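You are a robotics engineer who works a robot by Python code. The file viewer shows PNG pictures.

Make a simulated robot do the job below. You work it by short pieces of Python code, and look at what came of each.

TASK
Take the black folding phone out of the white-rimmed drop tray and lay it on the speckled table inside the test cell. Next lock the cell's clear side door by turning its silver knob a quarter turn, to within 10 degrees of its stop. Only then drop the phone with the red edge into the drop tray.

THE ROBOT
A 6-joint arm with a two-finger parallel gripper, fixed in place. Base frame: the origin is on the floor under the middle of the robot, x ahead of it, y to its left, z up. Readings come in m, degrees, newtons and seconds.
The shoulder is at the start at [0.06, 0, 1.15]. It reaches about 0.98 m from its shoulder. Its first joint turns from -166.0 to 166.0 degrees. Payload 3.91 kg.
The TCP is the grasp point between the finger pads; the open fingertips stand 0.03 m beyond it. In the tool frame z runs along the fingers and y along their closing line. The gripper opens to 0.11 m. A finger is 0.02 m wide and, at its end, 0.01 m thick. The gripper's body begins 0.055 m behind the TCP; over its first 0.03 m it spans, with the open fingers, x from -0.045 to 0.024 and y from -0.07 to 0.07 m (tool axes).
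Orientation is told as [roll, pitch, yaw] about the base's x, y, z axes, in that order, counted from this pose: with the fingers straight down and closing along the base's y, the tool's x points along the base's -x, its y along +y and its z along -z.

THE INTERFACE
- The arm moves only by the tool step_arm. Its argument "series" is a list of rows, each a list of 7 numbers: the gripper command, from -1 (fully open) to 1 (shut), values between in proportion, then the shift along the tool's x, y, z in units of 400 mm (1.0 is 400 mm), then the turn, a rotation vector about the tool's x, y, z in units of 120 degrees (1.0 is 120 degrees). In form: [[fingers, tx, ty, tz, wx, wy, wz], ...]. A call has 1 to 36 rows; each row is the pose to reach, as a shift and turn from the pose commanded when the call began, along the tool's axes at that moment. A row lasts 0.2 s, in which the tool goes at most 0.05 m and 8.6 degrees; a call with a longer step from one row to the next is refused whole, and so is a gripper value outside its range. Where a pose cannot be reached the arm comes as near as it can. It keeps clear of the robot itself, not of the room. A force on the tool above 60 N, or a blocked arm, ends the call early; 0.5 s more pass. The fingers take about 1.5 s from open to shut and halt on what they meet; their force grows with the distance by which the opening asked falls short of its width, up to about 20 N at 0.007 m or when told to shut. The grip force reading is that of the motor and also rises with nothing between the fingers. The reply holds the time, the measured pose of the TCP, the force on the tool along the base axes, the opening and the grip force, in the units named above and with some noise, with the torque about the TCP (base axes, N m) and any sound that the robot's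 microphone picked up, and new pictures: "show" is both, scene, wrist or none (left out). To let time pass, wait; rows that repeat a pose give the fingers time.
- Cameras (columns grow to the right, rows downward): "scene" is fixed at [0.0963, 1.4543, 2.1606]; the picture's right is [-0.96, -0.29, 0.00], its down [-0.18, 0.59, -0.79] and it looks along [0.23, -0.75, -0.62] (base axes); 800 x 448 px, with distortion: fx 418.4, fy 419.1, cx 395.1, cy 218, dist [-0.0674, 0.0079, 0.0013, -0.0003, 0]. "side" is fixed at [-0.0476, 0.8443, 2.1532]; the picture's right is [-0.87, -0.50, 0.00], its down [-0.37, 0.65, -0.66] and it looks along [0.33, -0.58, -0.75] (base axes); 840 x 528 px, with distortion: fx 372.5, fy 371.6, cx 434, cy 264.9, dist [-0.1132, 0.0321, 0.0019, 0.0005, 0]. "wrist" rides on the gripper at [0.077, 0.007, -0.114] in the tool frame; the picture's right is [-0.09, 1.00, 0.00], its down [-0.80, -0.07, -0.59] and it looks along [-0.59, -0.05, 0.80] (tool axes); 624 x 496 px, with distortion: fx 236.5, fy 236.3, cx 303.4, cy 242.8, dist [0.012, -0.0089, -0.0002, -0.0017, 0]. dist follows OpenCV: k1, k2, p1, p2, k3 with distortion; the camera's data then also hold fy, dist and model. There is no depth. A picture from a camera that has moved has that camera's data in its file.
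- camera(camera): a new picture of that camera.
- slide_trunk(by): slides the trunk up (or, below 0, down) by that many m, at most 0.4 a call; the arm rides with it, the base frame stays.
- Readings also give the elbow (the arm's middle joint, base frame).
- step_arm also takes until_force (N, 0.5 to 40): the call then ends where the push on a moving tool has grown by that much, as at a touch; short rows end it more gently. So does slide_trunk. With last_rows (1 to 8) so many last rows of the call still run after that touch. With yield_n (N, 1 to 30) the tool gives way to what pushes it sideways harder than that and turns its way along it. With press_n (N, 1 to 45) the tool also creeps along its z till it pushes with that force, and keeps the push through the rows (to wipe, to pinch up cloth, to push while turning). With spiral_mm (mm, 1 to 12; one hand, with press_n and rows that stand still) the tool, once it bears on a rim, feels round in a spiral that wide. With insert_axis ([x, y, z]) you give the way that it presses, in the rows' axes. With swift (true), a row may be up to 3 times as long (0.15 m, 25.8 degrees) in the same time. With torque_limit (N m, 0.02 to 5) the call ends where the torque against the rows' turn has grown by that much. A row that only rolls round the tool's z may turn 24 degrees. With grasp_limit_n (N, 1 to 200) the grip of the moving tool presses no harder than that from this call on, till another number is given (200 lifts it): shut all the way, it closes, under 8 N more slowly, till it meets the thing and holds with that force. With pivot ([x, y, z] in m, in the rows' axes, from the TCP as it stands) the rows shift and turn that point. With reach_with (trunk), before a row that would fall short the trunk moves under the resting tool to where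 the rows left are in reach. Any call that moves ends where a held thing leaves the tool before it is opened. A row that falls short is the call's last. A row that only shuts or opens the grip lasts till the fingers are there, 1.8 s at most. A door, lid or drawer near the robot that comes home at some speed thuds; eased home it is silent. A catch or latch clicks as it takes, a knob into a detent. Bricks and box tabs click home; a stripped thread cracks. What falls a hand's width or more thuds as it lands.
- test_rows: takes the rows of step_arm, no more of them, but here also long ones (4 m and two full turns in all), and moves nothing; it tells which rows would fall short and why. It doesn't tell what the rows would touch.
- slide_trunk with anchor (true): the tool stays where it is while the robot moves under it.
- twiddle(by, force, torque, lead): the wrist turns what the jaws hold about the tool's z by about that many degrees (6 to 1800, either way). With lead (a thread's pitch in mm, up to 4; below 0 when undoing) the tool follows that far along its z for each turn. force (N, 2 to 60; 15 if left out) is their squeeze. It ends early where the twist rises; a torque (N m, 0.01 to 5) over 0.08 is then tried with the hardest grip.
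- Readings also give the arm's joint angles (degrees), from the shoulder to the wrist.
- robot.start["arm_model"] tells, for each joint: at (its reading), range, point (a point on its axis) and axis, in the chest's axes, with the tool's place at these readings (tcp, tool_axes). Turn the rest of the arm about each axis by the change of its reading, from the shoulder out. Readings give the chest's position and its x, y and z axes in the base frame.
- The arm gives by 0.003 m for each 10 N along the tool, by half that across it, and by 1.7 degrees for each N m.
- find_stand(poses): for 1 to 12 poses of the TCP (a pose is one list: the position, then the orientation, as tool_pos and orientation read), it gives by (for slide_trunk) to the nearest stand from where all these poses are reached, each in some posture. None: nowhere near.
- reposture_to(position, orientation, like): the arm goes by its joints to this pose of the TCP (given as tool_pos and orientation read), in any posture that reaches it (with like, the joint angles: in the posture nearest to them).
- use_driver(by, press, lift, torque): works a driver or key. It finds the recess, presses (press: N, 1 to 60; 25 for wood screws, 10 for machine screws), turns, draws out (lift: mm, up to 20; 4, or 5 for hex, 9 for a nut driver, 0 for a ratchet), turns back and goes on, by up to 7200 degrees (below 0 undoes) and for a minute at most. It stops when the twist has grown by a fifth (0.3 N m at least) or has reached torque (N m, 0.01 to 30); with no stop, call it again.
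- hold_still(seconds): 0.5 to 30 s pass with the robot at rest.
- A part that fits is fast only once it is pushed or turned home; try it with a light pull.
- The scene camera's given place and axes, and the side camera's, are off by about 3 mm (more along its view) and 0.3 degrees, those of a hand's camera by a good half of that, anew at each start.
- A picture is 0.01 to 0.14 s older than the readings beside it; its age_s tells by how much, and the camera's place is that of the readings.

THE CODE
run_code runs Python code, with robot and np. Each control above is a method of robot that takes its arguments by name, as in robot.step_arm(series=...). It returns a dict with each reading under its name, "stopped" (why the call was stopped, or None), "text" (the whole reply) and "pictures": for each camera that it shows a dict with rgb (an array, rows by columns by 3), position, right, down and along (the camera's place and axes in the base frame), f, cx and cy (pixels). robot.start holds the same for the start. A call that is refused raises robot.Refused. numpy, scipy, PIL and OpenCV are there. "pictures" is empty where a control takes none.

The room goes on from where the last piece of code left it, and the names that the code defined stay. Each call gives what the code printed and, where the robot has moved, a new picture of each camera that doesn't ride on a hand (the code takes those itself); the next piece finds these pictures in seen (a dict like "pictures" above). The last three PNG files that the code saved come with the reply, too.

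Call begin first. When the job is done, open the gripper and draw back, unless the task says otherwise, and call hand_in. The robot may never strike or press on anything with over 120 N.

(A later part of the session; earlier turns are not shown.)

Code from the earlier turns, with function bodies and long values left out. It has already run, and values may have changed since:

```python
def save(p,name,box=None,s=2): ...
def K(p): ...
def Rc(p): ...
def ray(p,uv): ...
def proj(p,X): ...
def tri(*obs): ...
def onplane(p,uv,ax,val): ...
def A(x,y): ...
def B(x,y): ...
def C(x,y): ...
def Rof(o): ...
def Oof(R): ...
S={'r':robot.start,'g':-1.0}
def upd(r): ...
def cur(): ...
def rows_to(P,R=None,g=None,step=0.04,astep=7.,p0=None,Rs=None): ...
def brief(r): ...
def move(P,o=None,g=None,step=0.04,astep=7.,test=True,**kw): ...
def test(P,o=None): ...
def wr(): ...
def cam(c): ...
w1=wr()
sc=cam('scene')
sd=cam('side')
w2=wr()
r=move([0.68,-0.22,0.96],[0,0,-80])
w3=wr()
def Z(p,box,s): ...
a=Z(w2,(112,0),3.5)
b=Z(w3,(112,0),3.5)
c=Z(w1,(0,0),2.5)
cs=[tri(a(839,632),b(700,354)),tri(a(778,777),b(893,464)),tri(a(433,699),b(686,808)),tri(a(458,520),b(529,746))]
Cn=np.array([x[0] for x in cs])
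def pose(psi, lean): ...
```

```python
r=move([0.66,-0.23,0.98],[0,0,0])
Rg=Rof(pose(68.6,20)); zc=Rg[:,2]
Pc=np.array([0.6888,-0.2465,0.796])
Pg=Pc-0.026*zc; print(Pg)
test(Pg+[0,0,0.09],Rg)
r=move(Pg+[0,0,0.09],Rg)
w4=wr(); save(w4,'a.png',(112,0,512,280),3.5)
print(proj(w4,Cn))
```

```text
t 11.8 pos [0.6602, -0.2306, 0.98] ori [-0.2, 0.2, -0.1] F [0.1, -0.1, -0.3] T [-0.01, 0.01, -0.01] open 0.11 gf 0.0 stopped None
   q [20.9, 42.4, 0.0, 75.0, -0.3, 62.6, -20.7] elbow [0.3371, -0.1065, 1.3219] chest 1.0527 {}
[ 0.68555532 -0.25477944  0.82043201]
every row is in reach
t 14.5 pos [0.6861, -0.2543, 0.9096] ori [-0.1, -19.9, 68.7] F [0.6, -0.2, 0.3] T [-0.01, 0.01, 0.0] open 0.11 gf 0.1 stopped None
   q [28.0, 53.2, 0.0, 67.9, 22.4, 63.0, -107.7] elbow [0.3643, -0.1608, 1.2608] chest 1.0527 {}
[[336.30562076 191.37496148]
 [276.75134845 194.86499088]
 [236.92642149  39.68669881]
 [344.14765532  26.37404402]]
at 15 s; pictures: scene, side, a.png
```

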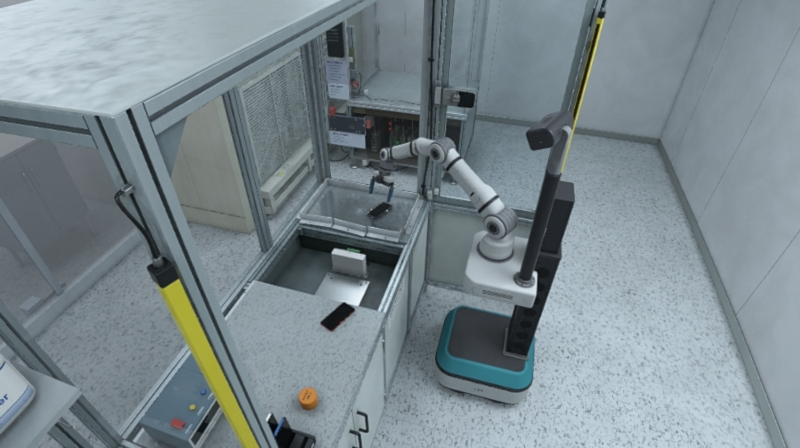

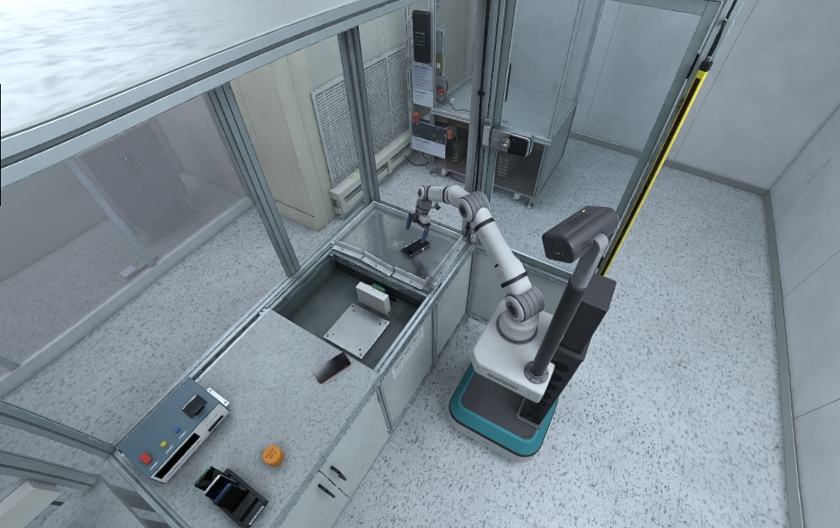

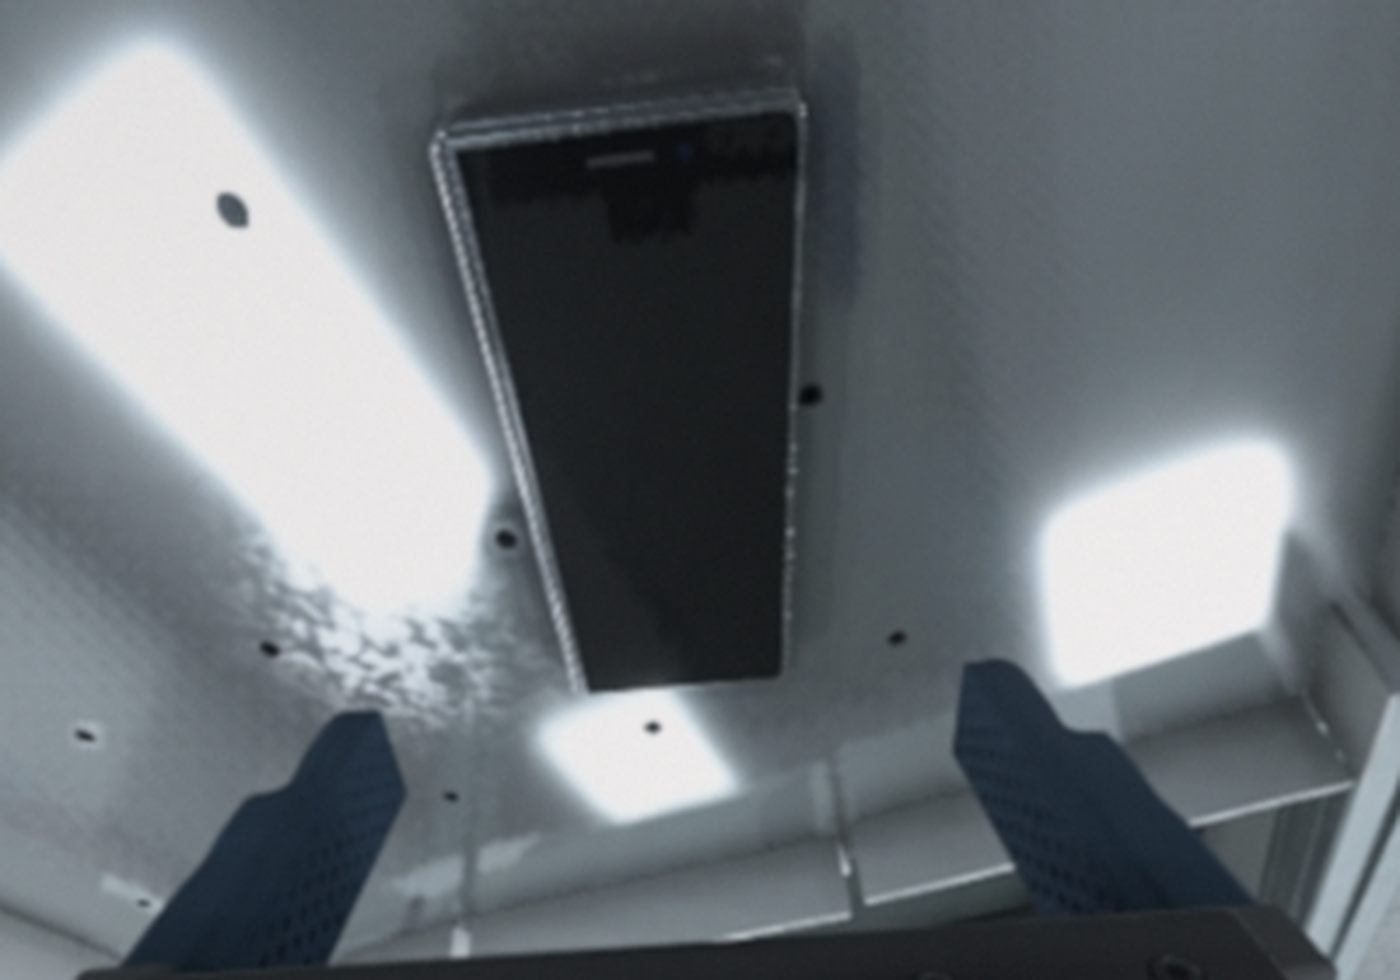

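```python
r=move(Pg+[0,0,0.015],Rg,step=0.02)
r=move(Pg+[0,0,-0.006],Rg,step=0.002,until_force=3)
print(r['text'])
w5=wr(); save(w5,'a.png',(112,0,512,280),3)
```

```text
t 15.8 pos [0.6848, -0.2546, 0.8345] ori [-0.1, -19.9, 68.6] F [0.5, -0.4, 0.0] T [0.01, 0.0, -0.04] open 0.11 gf 0.1 stopped None
   q [28.0, 59.2, 0.0, 68.5, 23.8, 57.0, -110.6] elbow [0.3812, -0.1699, 1.2238] chest 1.0527 {}
t 18.3 pos [0.6863, -0.2551, 0.8216] ori [0.1, -20.3, 68.5] F [0.0, -0.2, 0.7] T [-0.01, -0.04, -0.02] open 0.1096 gf 0.0 stopped stopped in row 10: the force on the tool changed by as much as was asked; the commanded pose now lies on the row's line, as far along as the tool got
   q [28.2, 60.8, 0.0, 67.6, 24.4, 56.6, -111.2] elbow [0.3848, -0.1739, 1.2166] chest 1.0526 {}
t: 18.3
tool_pos: [0.6863, -0.2551, 0.8216]
orientation: [0.1, -20.3, 68.5]
ft_force: [0.0, -0.2, 0.7]
torque: [-0.01, -0.04, -0.02]
opening: 0.1096
grip_force: 0.0
joint angles: [28.2, 60.8, 0.0, 67.6, 24.4, 56.6, -111.2]
elbow: [0.3848, -0.1739, 1.2166]
joints allow a turn about the tool's z of: [280.0, -60.0]
trunk travel left (down, up): [-0.477, 0.133]
chest position: [0.0003, -0.0009, 1.0526]
chest axes: [[1.0, 0.0, -0.0001], [0.0, 1.0, 0.0], [0.0001, 0.0, 1.0]]
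stopped in row 10: the force on the tool changed by as much as was asked; the commanded pose now lies on the row's line, as far along as the tool got
at 18 s; pictures: scene, side, a.png
```

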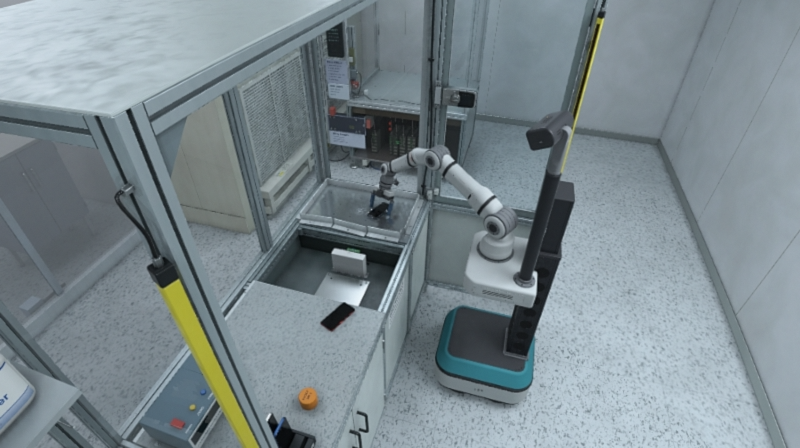

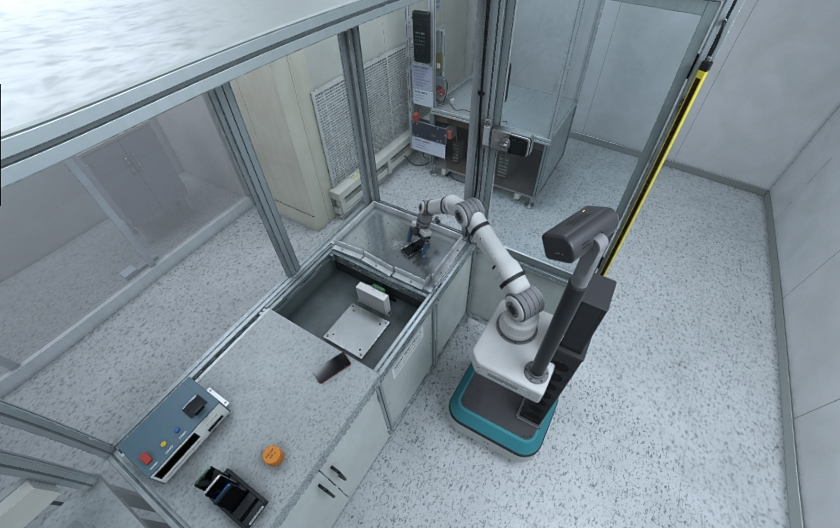

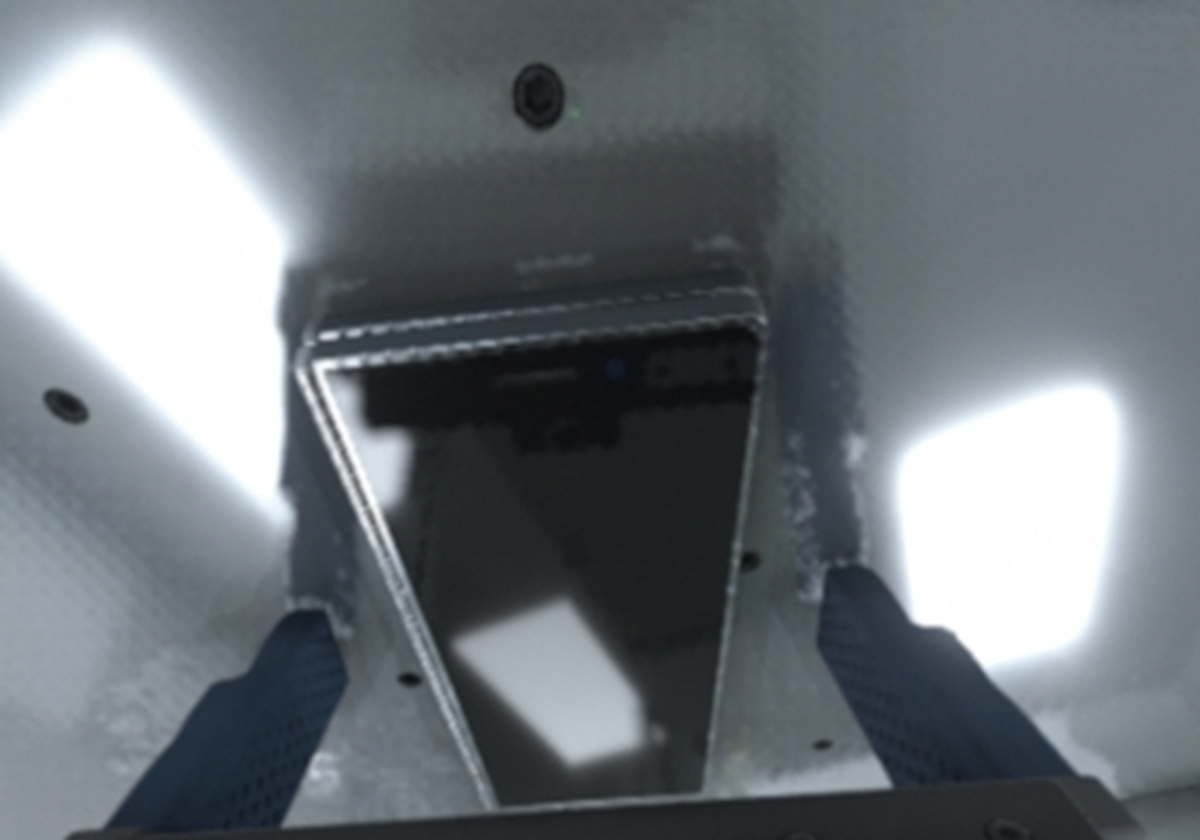

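```python
r=move([0.6860,-0.2550,0.8232],Rg)
f0=robot.hold_still(seconds=0.6); print(f0['ft_force'])
def grip(g,n=3,**kw):
    S['g']=g
    r=upd(robot.step_arm(series=[[g,0,0,0,0,0,0]]*n,**kw)); brief(r); return r
# close gradually
gs=np.linspace(-1,-0.05,12)[1:]
r=upd(robot.step_arm(series=[[g,0,0,0,0,0,0] for g in gs])); brief(r)
r=grip(1.0)
p,R=cur(); Pgrasp=p.copy(); Rgrasp=R.copy()
r=move(p+[0,0,0.03],Rg,step=0.006)
r=upd(robot.hold_still(seconds=0.8)); brief(r)
w6=wr(); save(w6,'a.png',(112,0,512,280),3)
```

```text
t 19.0 pos [0.6867, -0.255, 0.8238] ori [-0.3, -19.9, 68.7] F [-0.3, 0.0, 0.6] T [0.02, 0.02, -0.03] open 0.1102 gf 0.0 stopped None
   q [28.1, 60.4, 0.0, 68.2, 24.1, 56.0, -111.1] elbow [0.3808, -0.172, 1.2174] chest 1.0526 {}
[-0.5, -0.1, 0.5]
t 22.2 pos [0.6869, -0.2549, 0.8237] ori [-0.2, -19.9, 68.6] F [-0.6, 0.6, 0.9] T [-0.06, -0.09, -0.02] open 0.068 gf 19.6 stopped None
   q [28.1, 60.5, 0.0, 68.0, 24.0, 56.2, -111.0] elbow [0.3814, -0.173, 1.2179] chest 1.0527 {}
t 23.0 pos [0.6869, -0.2549, 0.8237] ori [-0.2, -19.9, 68.6] F [-1.0, -0.4, 0.3] T [0.03, -0.09, 0.02] open 0.0678 gf 19.7 stopped None
   q [28.1, 60.5, 0.0, 68.0, 24.0, 56.2, -111.0] elbow [0.3814, -0.173, 1.2179] chest 1.0527 {}
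t 24.6 pos [0.6861, -0.2544, 0.8526] ori [-0.1, -19.8, 68.6] F [0.0, -0.4, -2.6] T [-0.04, 0.01, -0.01] open 0.0678 gf 19.8 stopped None
   q [28.0, 57.8, 0.0, 68.4, 23.3, 58.4, -109.7] elbow [0.3752, -0.1678, 1.2343] chest 1.0527 {}
t 25.4 pos [0.6862, -0.2544, 0.8526] ori [-0.2, -19.8, 68.6] F [0.4, -0.4, -2.1] T [-0.03, 0.01, 0.02] open 0.0678 gf 19.5 stopped None
   q [28.0, 57.8, 0.0, 68.4, 23.3, 58.4, -109.8] elbow [0.377, -0.1715, 1.2345] chest 1.0527 {}
at 25 s; pictures: scene, side, a.png
```

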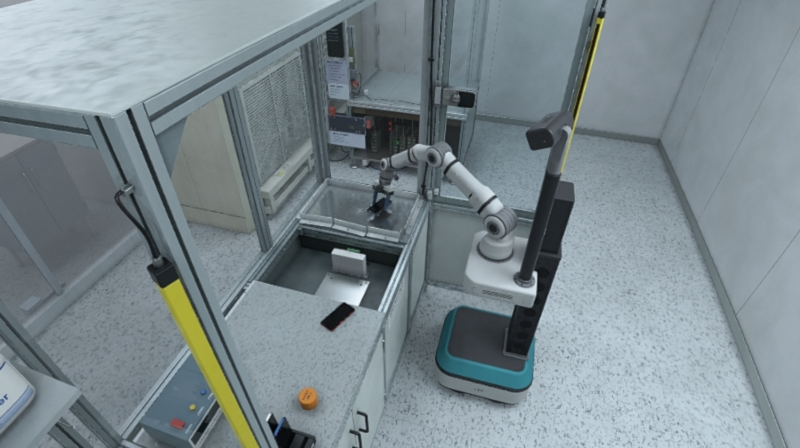

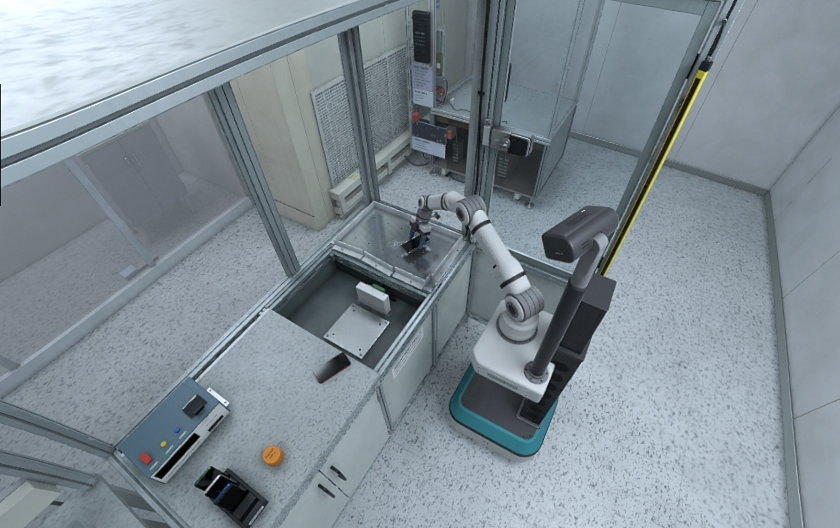

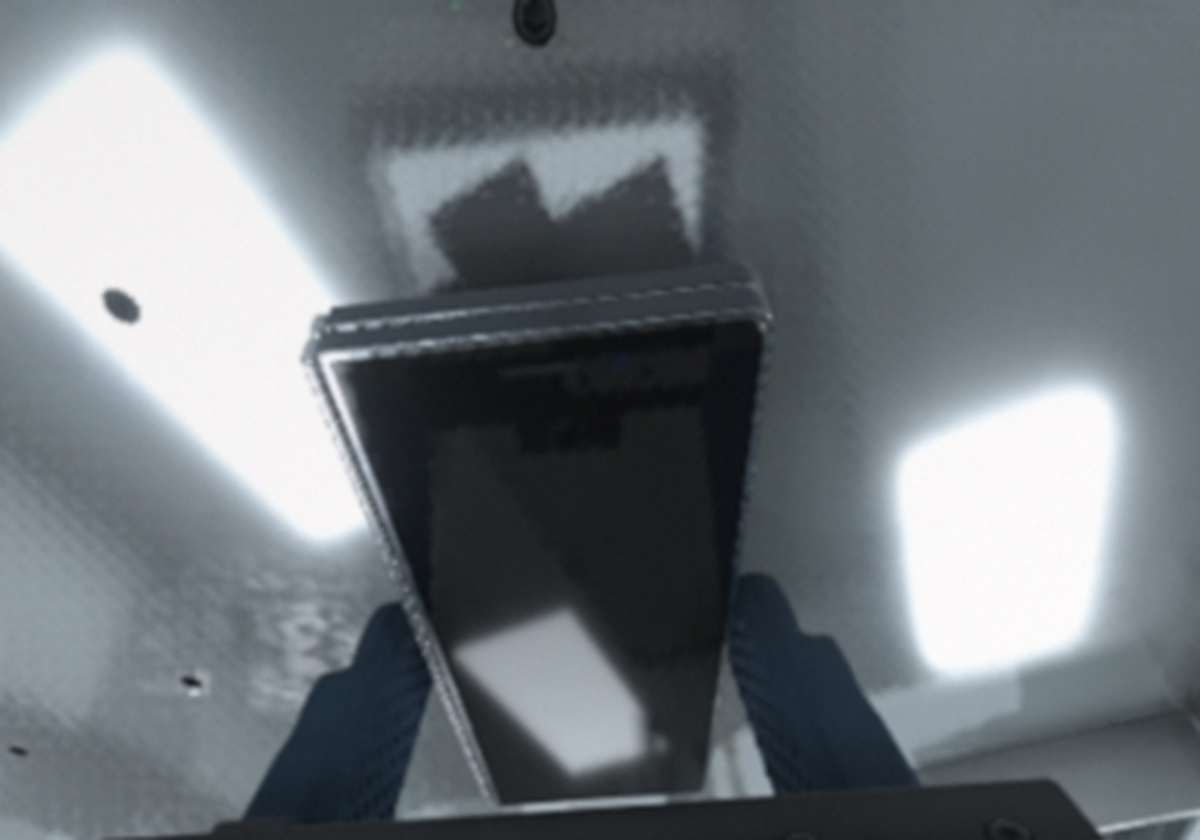

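```python
r=move([0.68,-0.25,0.95],Rg,step=0.015)
Rp=Rof(pose(75,20))
test([0.54,0.45,0.94],Rp)
r=move([0.54,0.45,0.94],Rp,step=0.022)
w7=wr(); save(w7,'a.png',(0,0,624,300),2.5)
test([0.53,0.612,0.88],Rp)
```

```text
t 27.2 pos [0.6819, -0.2507, 0.9502] ori [0.1, -20.1, 68.4] F [-0.2, 0.0, -2.0] T [0.0, 0.02, -0.01] open 0.0678 gf 19.9 stopped None
   q [28.0, 49.6, 0.0, 68.3, 21.9, 66.2, -106.2] elbow [0.3513, -0.1553, 1.2845] chest 1.0527 {}
every row is in reach
t 34.3 pos [0.534, 0.4497, 0.9417] ori [0.1, -20.3, 75.2] F [0.2, -0.1, -1.8] T [0.01, -0.01, 0.03] open 0.0678 gf 19.3 stopped None
   q [-39.9, 39.2, 0.0, 89.9, 20.2, 35.8, -50.3] elbow [0.277, 0.1814, 1.3388] chest 1.0527 {}
every row is in reach
at 34 s; pictures: scene, side, a.png
```

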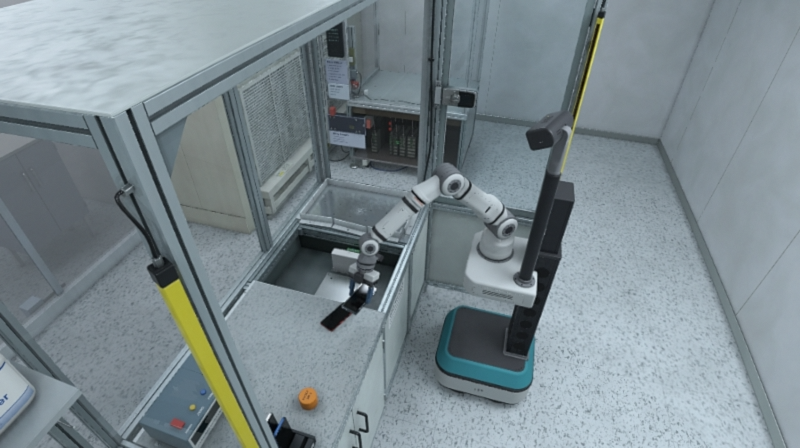

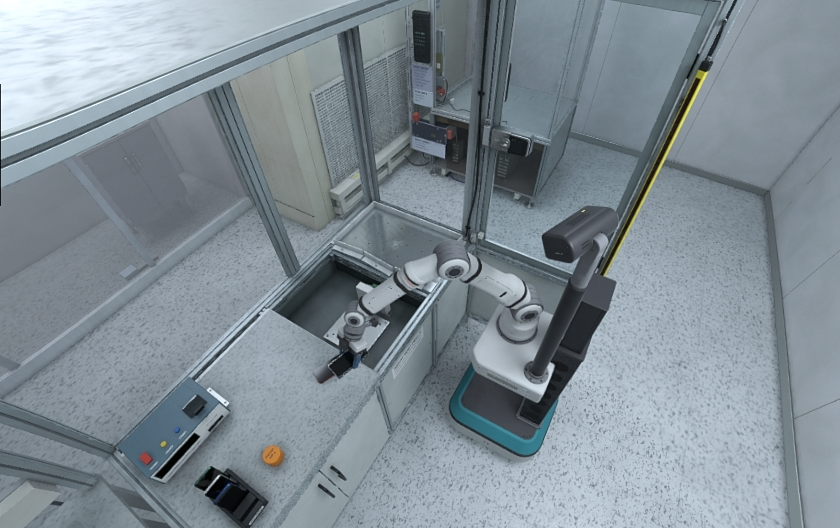

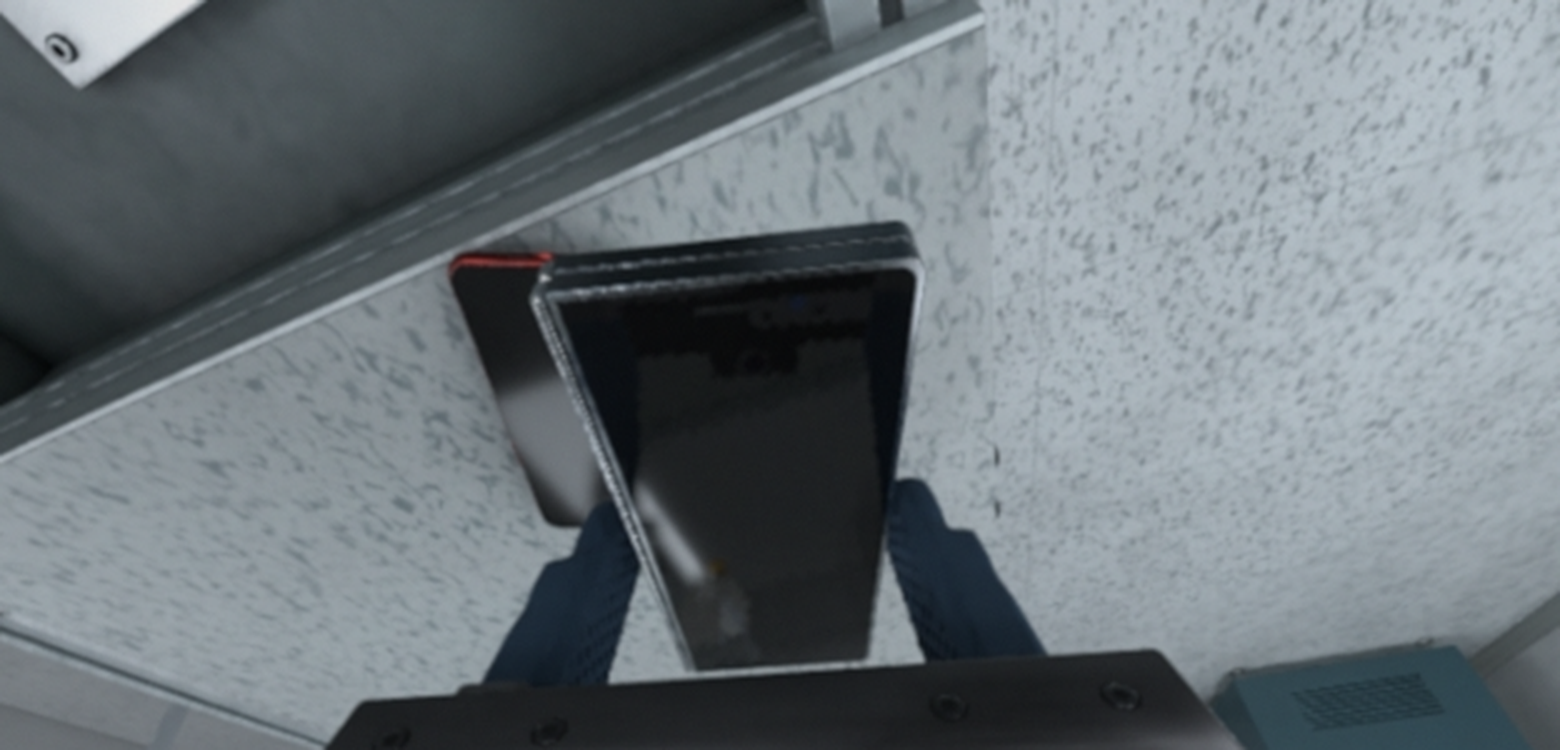

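```python
c=Z(w7,(0,0),2.5)
print(tri(c(984,27),A(556,938),B(447,1120),C(838,243)))
for uv in [(984,27),(993,300),(999,510),(450,265),(552,525),(0,462)]: print(onplane(*c(*uv),2,0.80))
r=move([0.538,0.612,0.875],Rp,step=0.015)
w8=wr(); save(w8,'a.png',(0,0,624,300),2.5)
test([0.538,0.612,0.82],Rp)
```

```text
(array([0.4502, 0.4036, 0.8044]), [0.0075, 0.0093, 0.0056, 0.014])
[0.4479 0.4127 0.8   ]
[0.4473 0.4956 0.8   ]
[0.4465 0.6237 0.8   ]
[0.6323 0.413  0.8   ]
[0.6834 0.5435 0.8   ]
[0.8959 0.4106 0.8   ]
t 37.3 pos [0.5371, 0.6101, 0.8743] ori [0.1, -20.2, 75.3] F [-0.1, 0.4, -1.8] T [-0.02, -0.02, 0.01] open 0.0678 gf 19.4 stopped None
   q [-49.7, 61.1, 0.0, 57.7, 12.6, 43.6, -33.3] elbow [0.2956, 0.2802, 1.2121] chest 1.0527 {}
every row is in reach
at 37 s; pictures: scene, side, a.png
```

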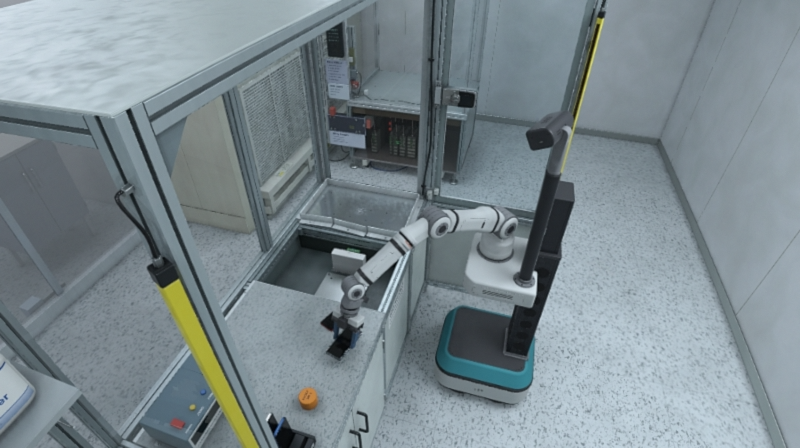

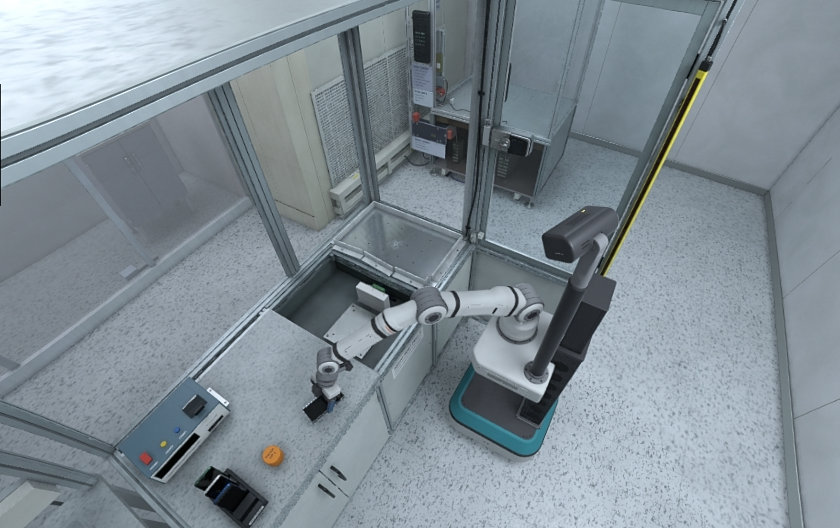

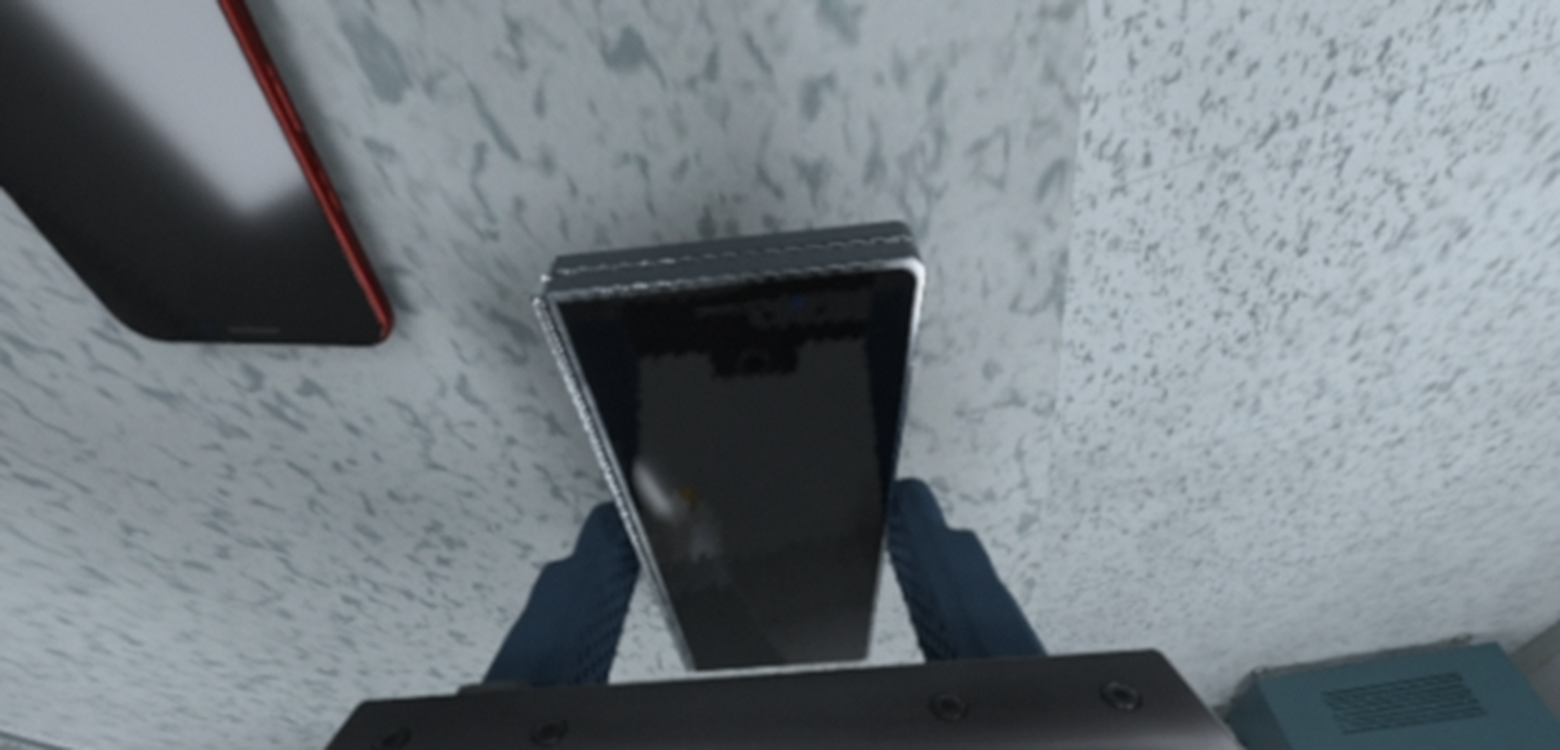

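```python
r=move([0.538,0.612,0.856],Rp,step=0.005,until_force=3)
if not r['stopped']:
    r=move([0.538,0.612,0.815],Rp,step=0.002,until_force=3.5)
r=upd(robot.hold_still(seconds=0.6)); brief(r)
w9=wr(); save(w9,'a.png',(0,0,624,300),2.5)
```

```text
t 38.9 pos [0.5392, 0.6122, 0.8574] ori [0.1, -19.8, 74.7] F [0.6, -0.2, -2.8] T [-0.04, 0.0, -0.01] open 0.0678 gf 19.2 stopped None
   q [-49.8, 62.9, 0.0, 56.9, 12.2, 42.8, -32.6] elbow [0.3014, 0.2868, 1.1989] chest 1.0527 {}
t 42.5 pos [0.5366, 0.6124, 0.832] ori [0.0, -19.9, 74.7] F [-0.4, 0.5, -1.2] T [0.08, -0.01, 0.02] open 0.0678 gf 19.4 stopped stopped in row 16: the force on the tool changed by as much as was asked; the commanded pose now lies on the row's line, as far along as the tool got
   q [-49.9, 64.9, 0.0, 56.8, 12.6, 40.8, -33.1] elbow [0.3039, 0.2869, 1.1885] chest 1.0526 {}
t 43.1 pos [0.5374, 0.6128, 0.8325] ori [0.0, -19.9, 74.7] F [0.2, 0.7, -1.1] T [-0.02, -0.02, 0.0] open 0.0678 gf 19.6 stopped None
   q [-49.9, 64.8, 0.0, 56.9, 12.7, 40.8, -33.2] elbow [0.3055, 0.29, 1.1887] chest 1.0527 {}
at 43 s; pictures: scene, side, a.png
```

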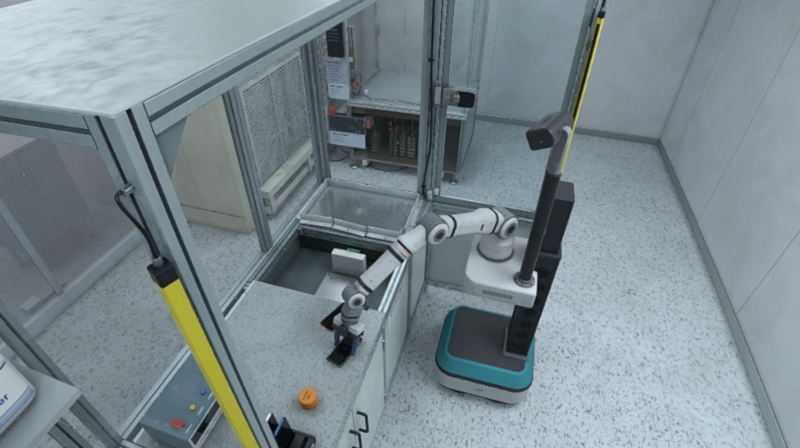

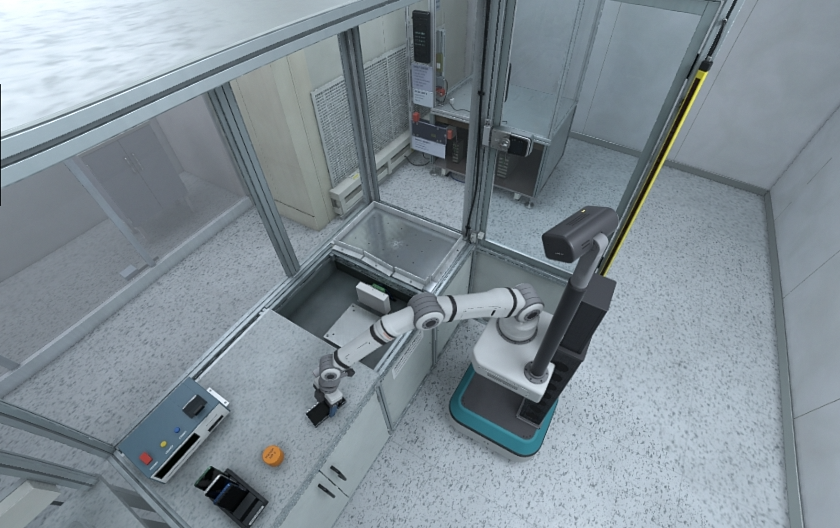

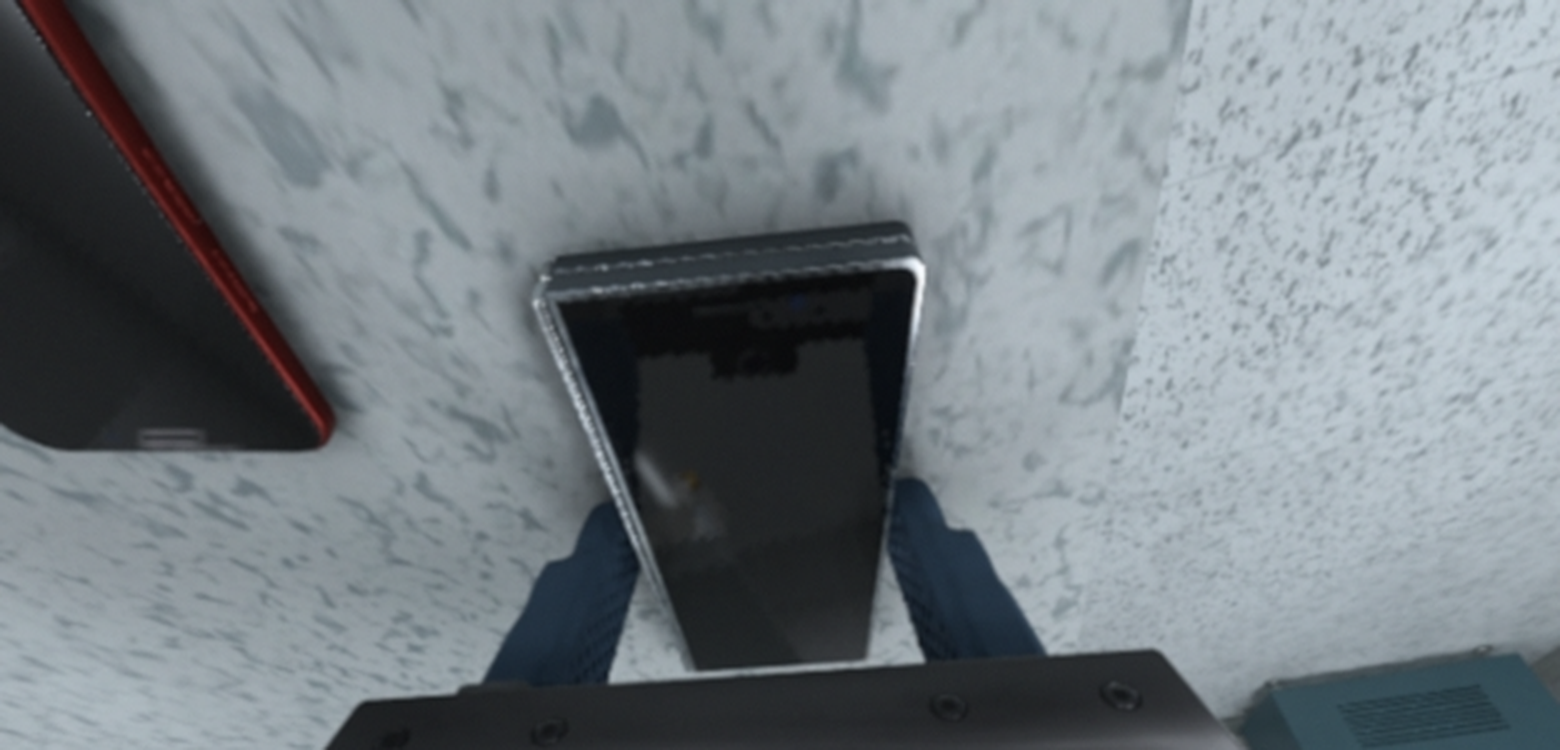

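```python
r=upd(robot.step_arm(series=[[g,0,0,0,0,0,0] for g in [-0.1,-0.2,-0.3,-0.45,-0.6,-0.8,-1,-1]])); S['g']=-1.; brief(r)
p,R=cur()
r=move(p+[0,0,0.05],Rp,step=0.012)
r=move([0.55,0.54,0.94],Rp,step=0.03)
w10=wr(); save(w10,'a.png',(112,0,512,280),3.5)
r=move([0.60,0.42,0.92],Rof(pose(40,15)),step=0.03)
w11=wr(); save(w11,'b.png',(112,0,512,280),3.5)
```

```text
t 45.5 pos [0.5375, 0.6131, 0.8323] ori [0.0, -19.9, 74.7] F [0.3, -0.4, -1.0] T [-0.03, 0.03, 0.03] open 0.1099 gf 0.0 stopped None
   q [-49.9, 64.9, 0.0, 56.7, 12.6, 40.9, -33.2] elbow [0.3055, 0.29, 1.1887] chest 1.0527 {}
t 47.1 pos [0.5372, 0.6128, 0.8842] ori [0.0, -19.9, 75.2] F [0.2, 0.5, 0.1] T [0.02, 0.0, 0.01] open 0.1099 gf 0.0 stopped None
   q [-49.9, 60.8, 0.0, 56.9, 11.9, 44.9, -32.6] elbow [0.2974, 0.2795, 1.2126] chest 1.0527 {}
t 48.3 pos [0.5503, 0.5415, 0.9373] ori [0.0, -20.0, 75.2] F [0.6, 0.8, 0.7] T [-0.03, 0.02, -0.02] open 0.1099 gf 0.0 stopped None
   q [-45.1, 49.6, 0.0, 70.4, 14.4, 43.5, -39.2] elbow [0.2911, 0.2323, 1.2833] chest 1.0526 {}
t 50.0 pos [0.6019, 0.4174, 0.919] ori [-0.1, -15.0, 39.7] F [-0.3, 0.6, 0.2] T [-0.02, -0.01, 0.01] open 0.1099 gf 0.0 stopped None
   q [-37.6, 45.1, 0.0, 81.3, 0.8, 38.6, -2.7] elbow [0.3054, 0.1899, 1.3067] chest 1.0527 {}
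at 50 s; pictures: scene, side, a.png, b.png
```

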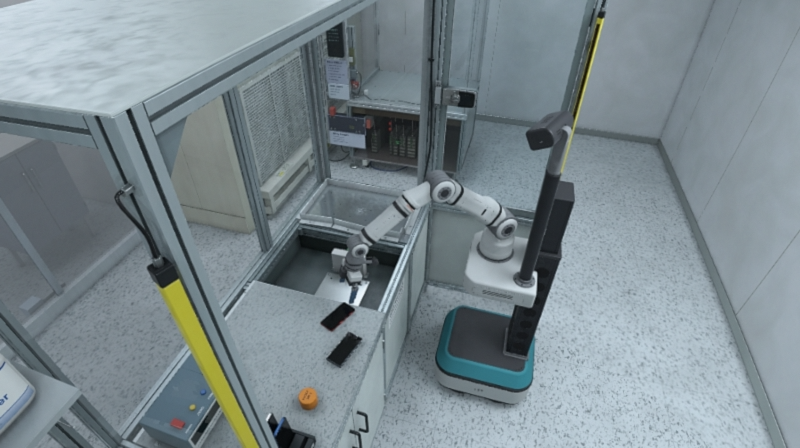

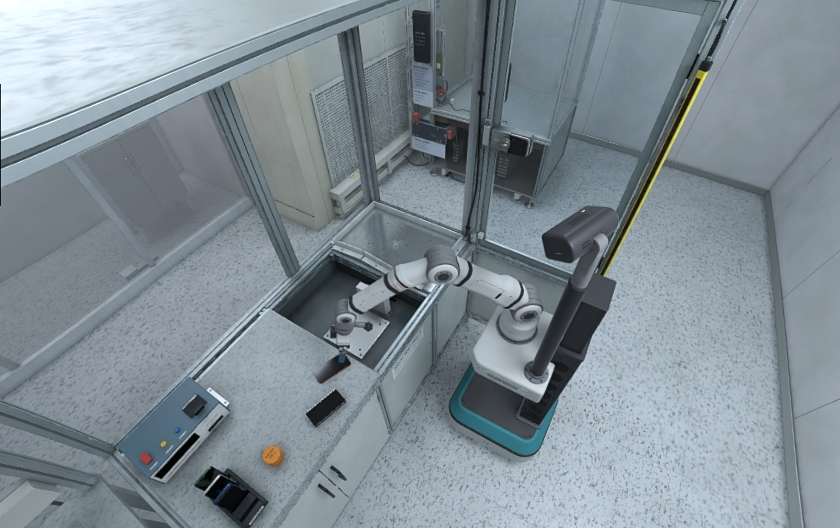

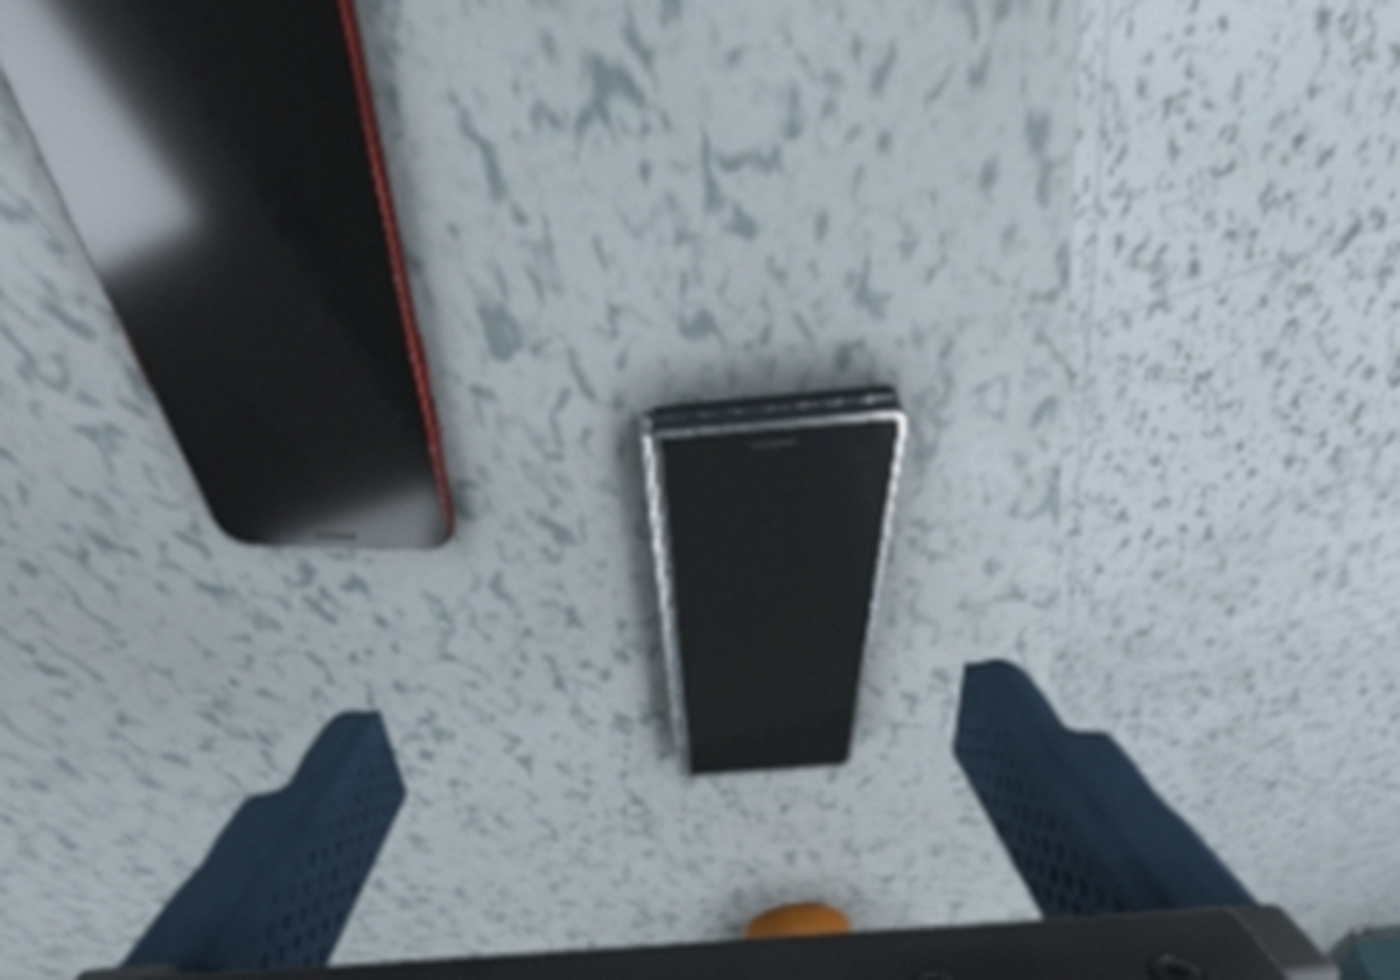

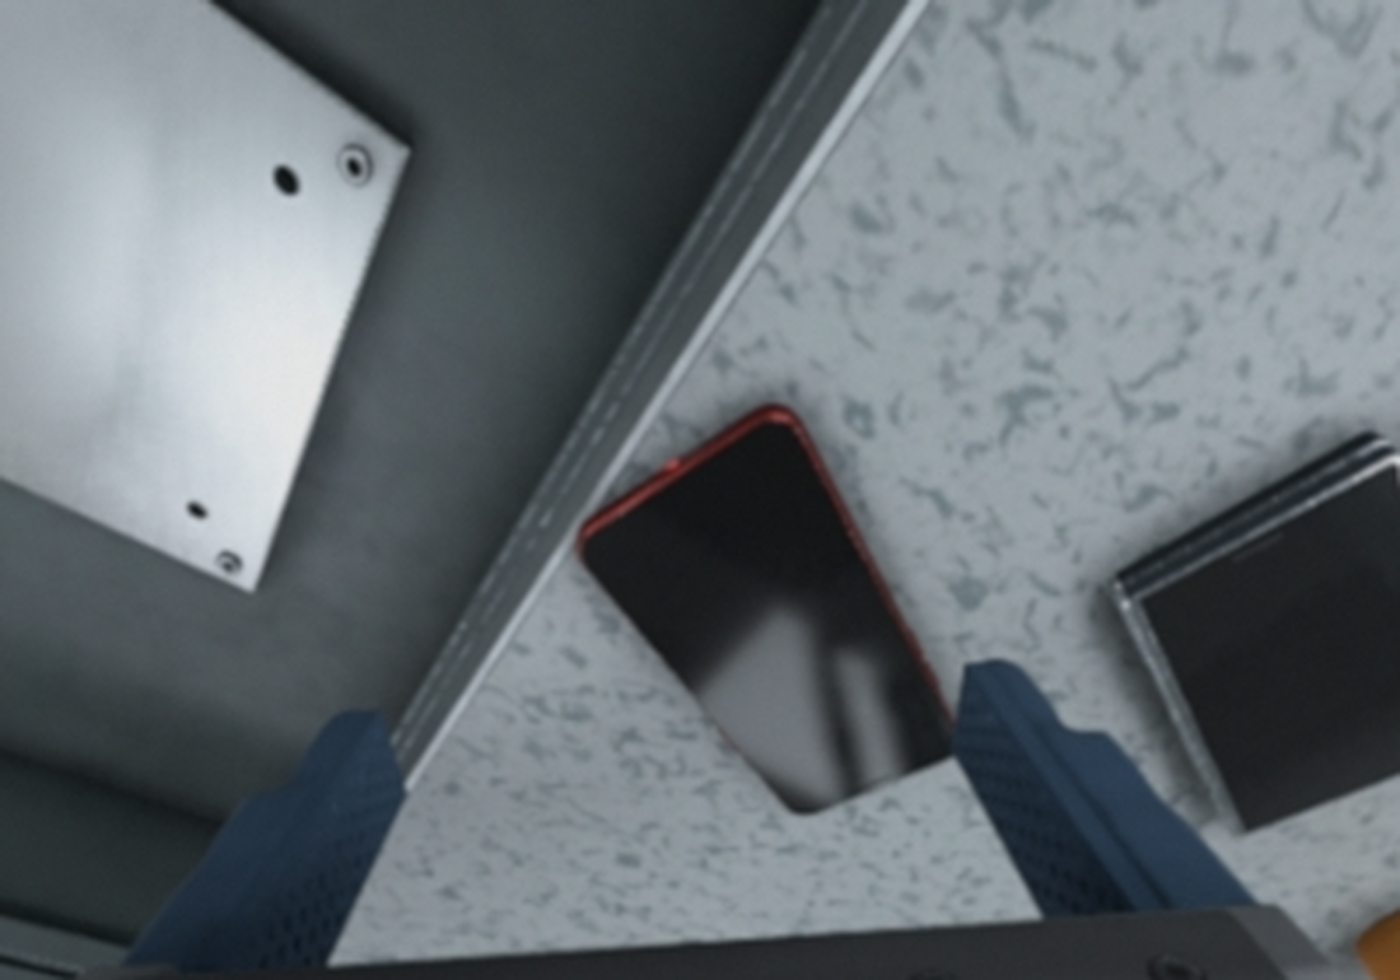

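```python
r=move([0.52,0.12,1.15],[0,-10,0],step=0.04)
for o in [[-90,0,0],[0,-90,-90],[-90,45,0],[-90,-45,0],[-90,90,0]]:
    print(o,Rof(o).round(2).tolist())
    test([0.38,-0.28,1.387],o)
    print(robot.find_stand(poses=[[0.38,-0.28,1.387]+o,[0.38,-0.44,1.387]+o])['text'])
```

```text
t 52.6 pos [0.5185, 0.1186, 1.1533] ori [-0.2, -9.8, 0.3] F [0.2, -0.3, -1.0] T [0.01, 0.01, -0.02] open 0.1099 gf 0.0 stopped None
   q [-15.9, 5.9, 0.0, 104.1, -3.2, 60.5, 16.9] elbow [0.1358, 0.0235, 1.4473] chest 1.0526 {}
[-90, 0, 0] [[-1.0, 0.0, 0.0], [0.0, 0.0, -1.0], [0.0, -1.0, -0.0]]
every row is in reach
by: 0.0
[0, -90, -90] [[0.0, 1.0, 0.0], [0.0, 0.0, -1.0], [-1.0, 0.0, -0.0]]
every row is in reach
by: 0.0
[-90, 45, 0] [[-0.71, -0.71, -0.0], [0.0, 0.0, -1.0], [0.71, -0.71, -0.0]]
every row is in reach
by: 0.0
[-90, -45, 0] [[-0.71, 0.71, 0.0], [0.0, 0.0, -1.0], [-0.71, -0.71, -0.0]]
every row is in reach
by: 0.0
[-90, 90, 0] [[-0.0, -1.0, -0.0], [0.0, 0.0, -1.0], [1.0, -0.0, 0.0]]
every row is in reach
by: 0.0
at 53 s; pictures: scene, side
```

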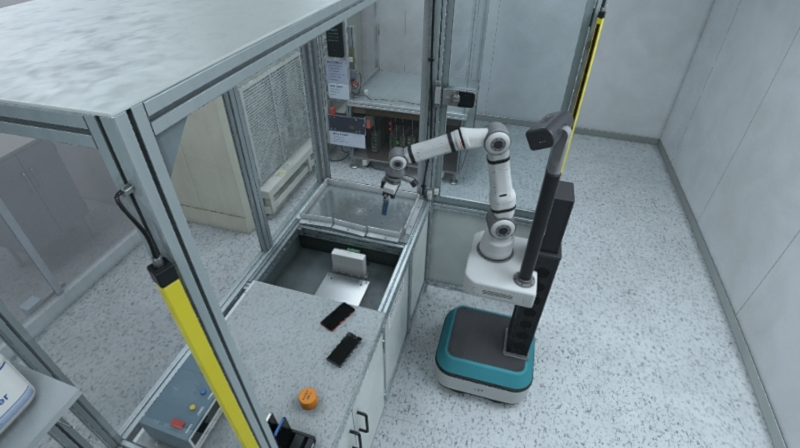

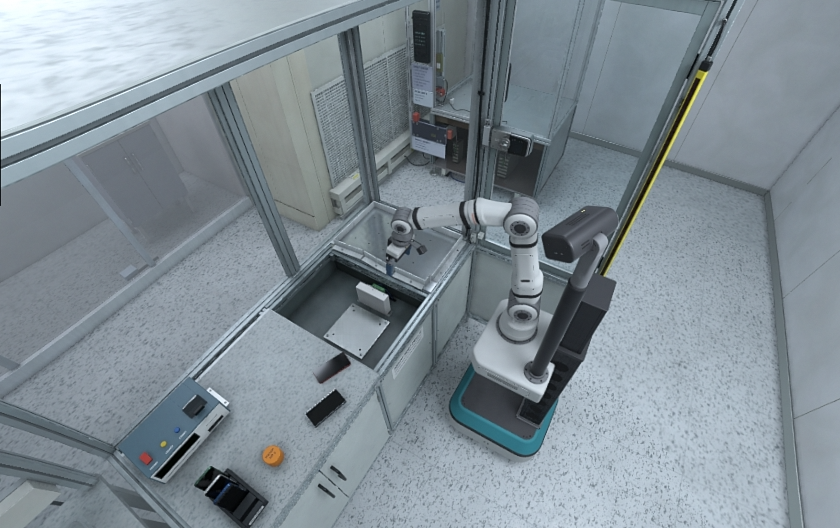

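```python
r=move([0.40,-0.26,1.36],[-90,90,0],step=0.03,astep=6)
print(r['text'])
k1=wr(); save(k1,'a.png',(0,0,624,300),2.5)
```

```text
t 57.3 pos [0.3981, -0.259, 1.3576] ori [-65.9, 89.7, 24.1] F [0.0, 0.2, -0.2] T [0.0, -0.02, -0.01] open 0.1099 gf 0.0 stopped None
   q [9.0, -7.8, 0.0, 118.6, -93.1, 81.6, -68.7] elbow [0.0426, 0.0036, 1.4547] chest 1.0527 {}
t: 57.3
tool_pos: [0.3981, -0.259, 1.3576]
orientation: [-65.9, 89.7, 24.1]
ft_force: [0.0, 0.2, -0.2]
torque: [0.0, -0.02, -0.01]
opening: 0.1099
grip_force: 0.0
joint angles: [9.0, -7.8, 0.0, 118.6, -93.1, 81.6, -68.7]
elbow: [0.0426, 0.0036, 1.4547]
joints allow a turn about the tool's z of: [240.0, -100.0]
trunk travel left (down, up): [-0.477, 0.133]
chest position: [0.0003, -0.0008, 1.0527]
chest axes: [[1.0, 0.0, -0.0001], [0.0, 1.0, -0.0001], [0.0001, 0.0001, 1.0]]
at 57 s; pictures: scene, side, a.png
```

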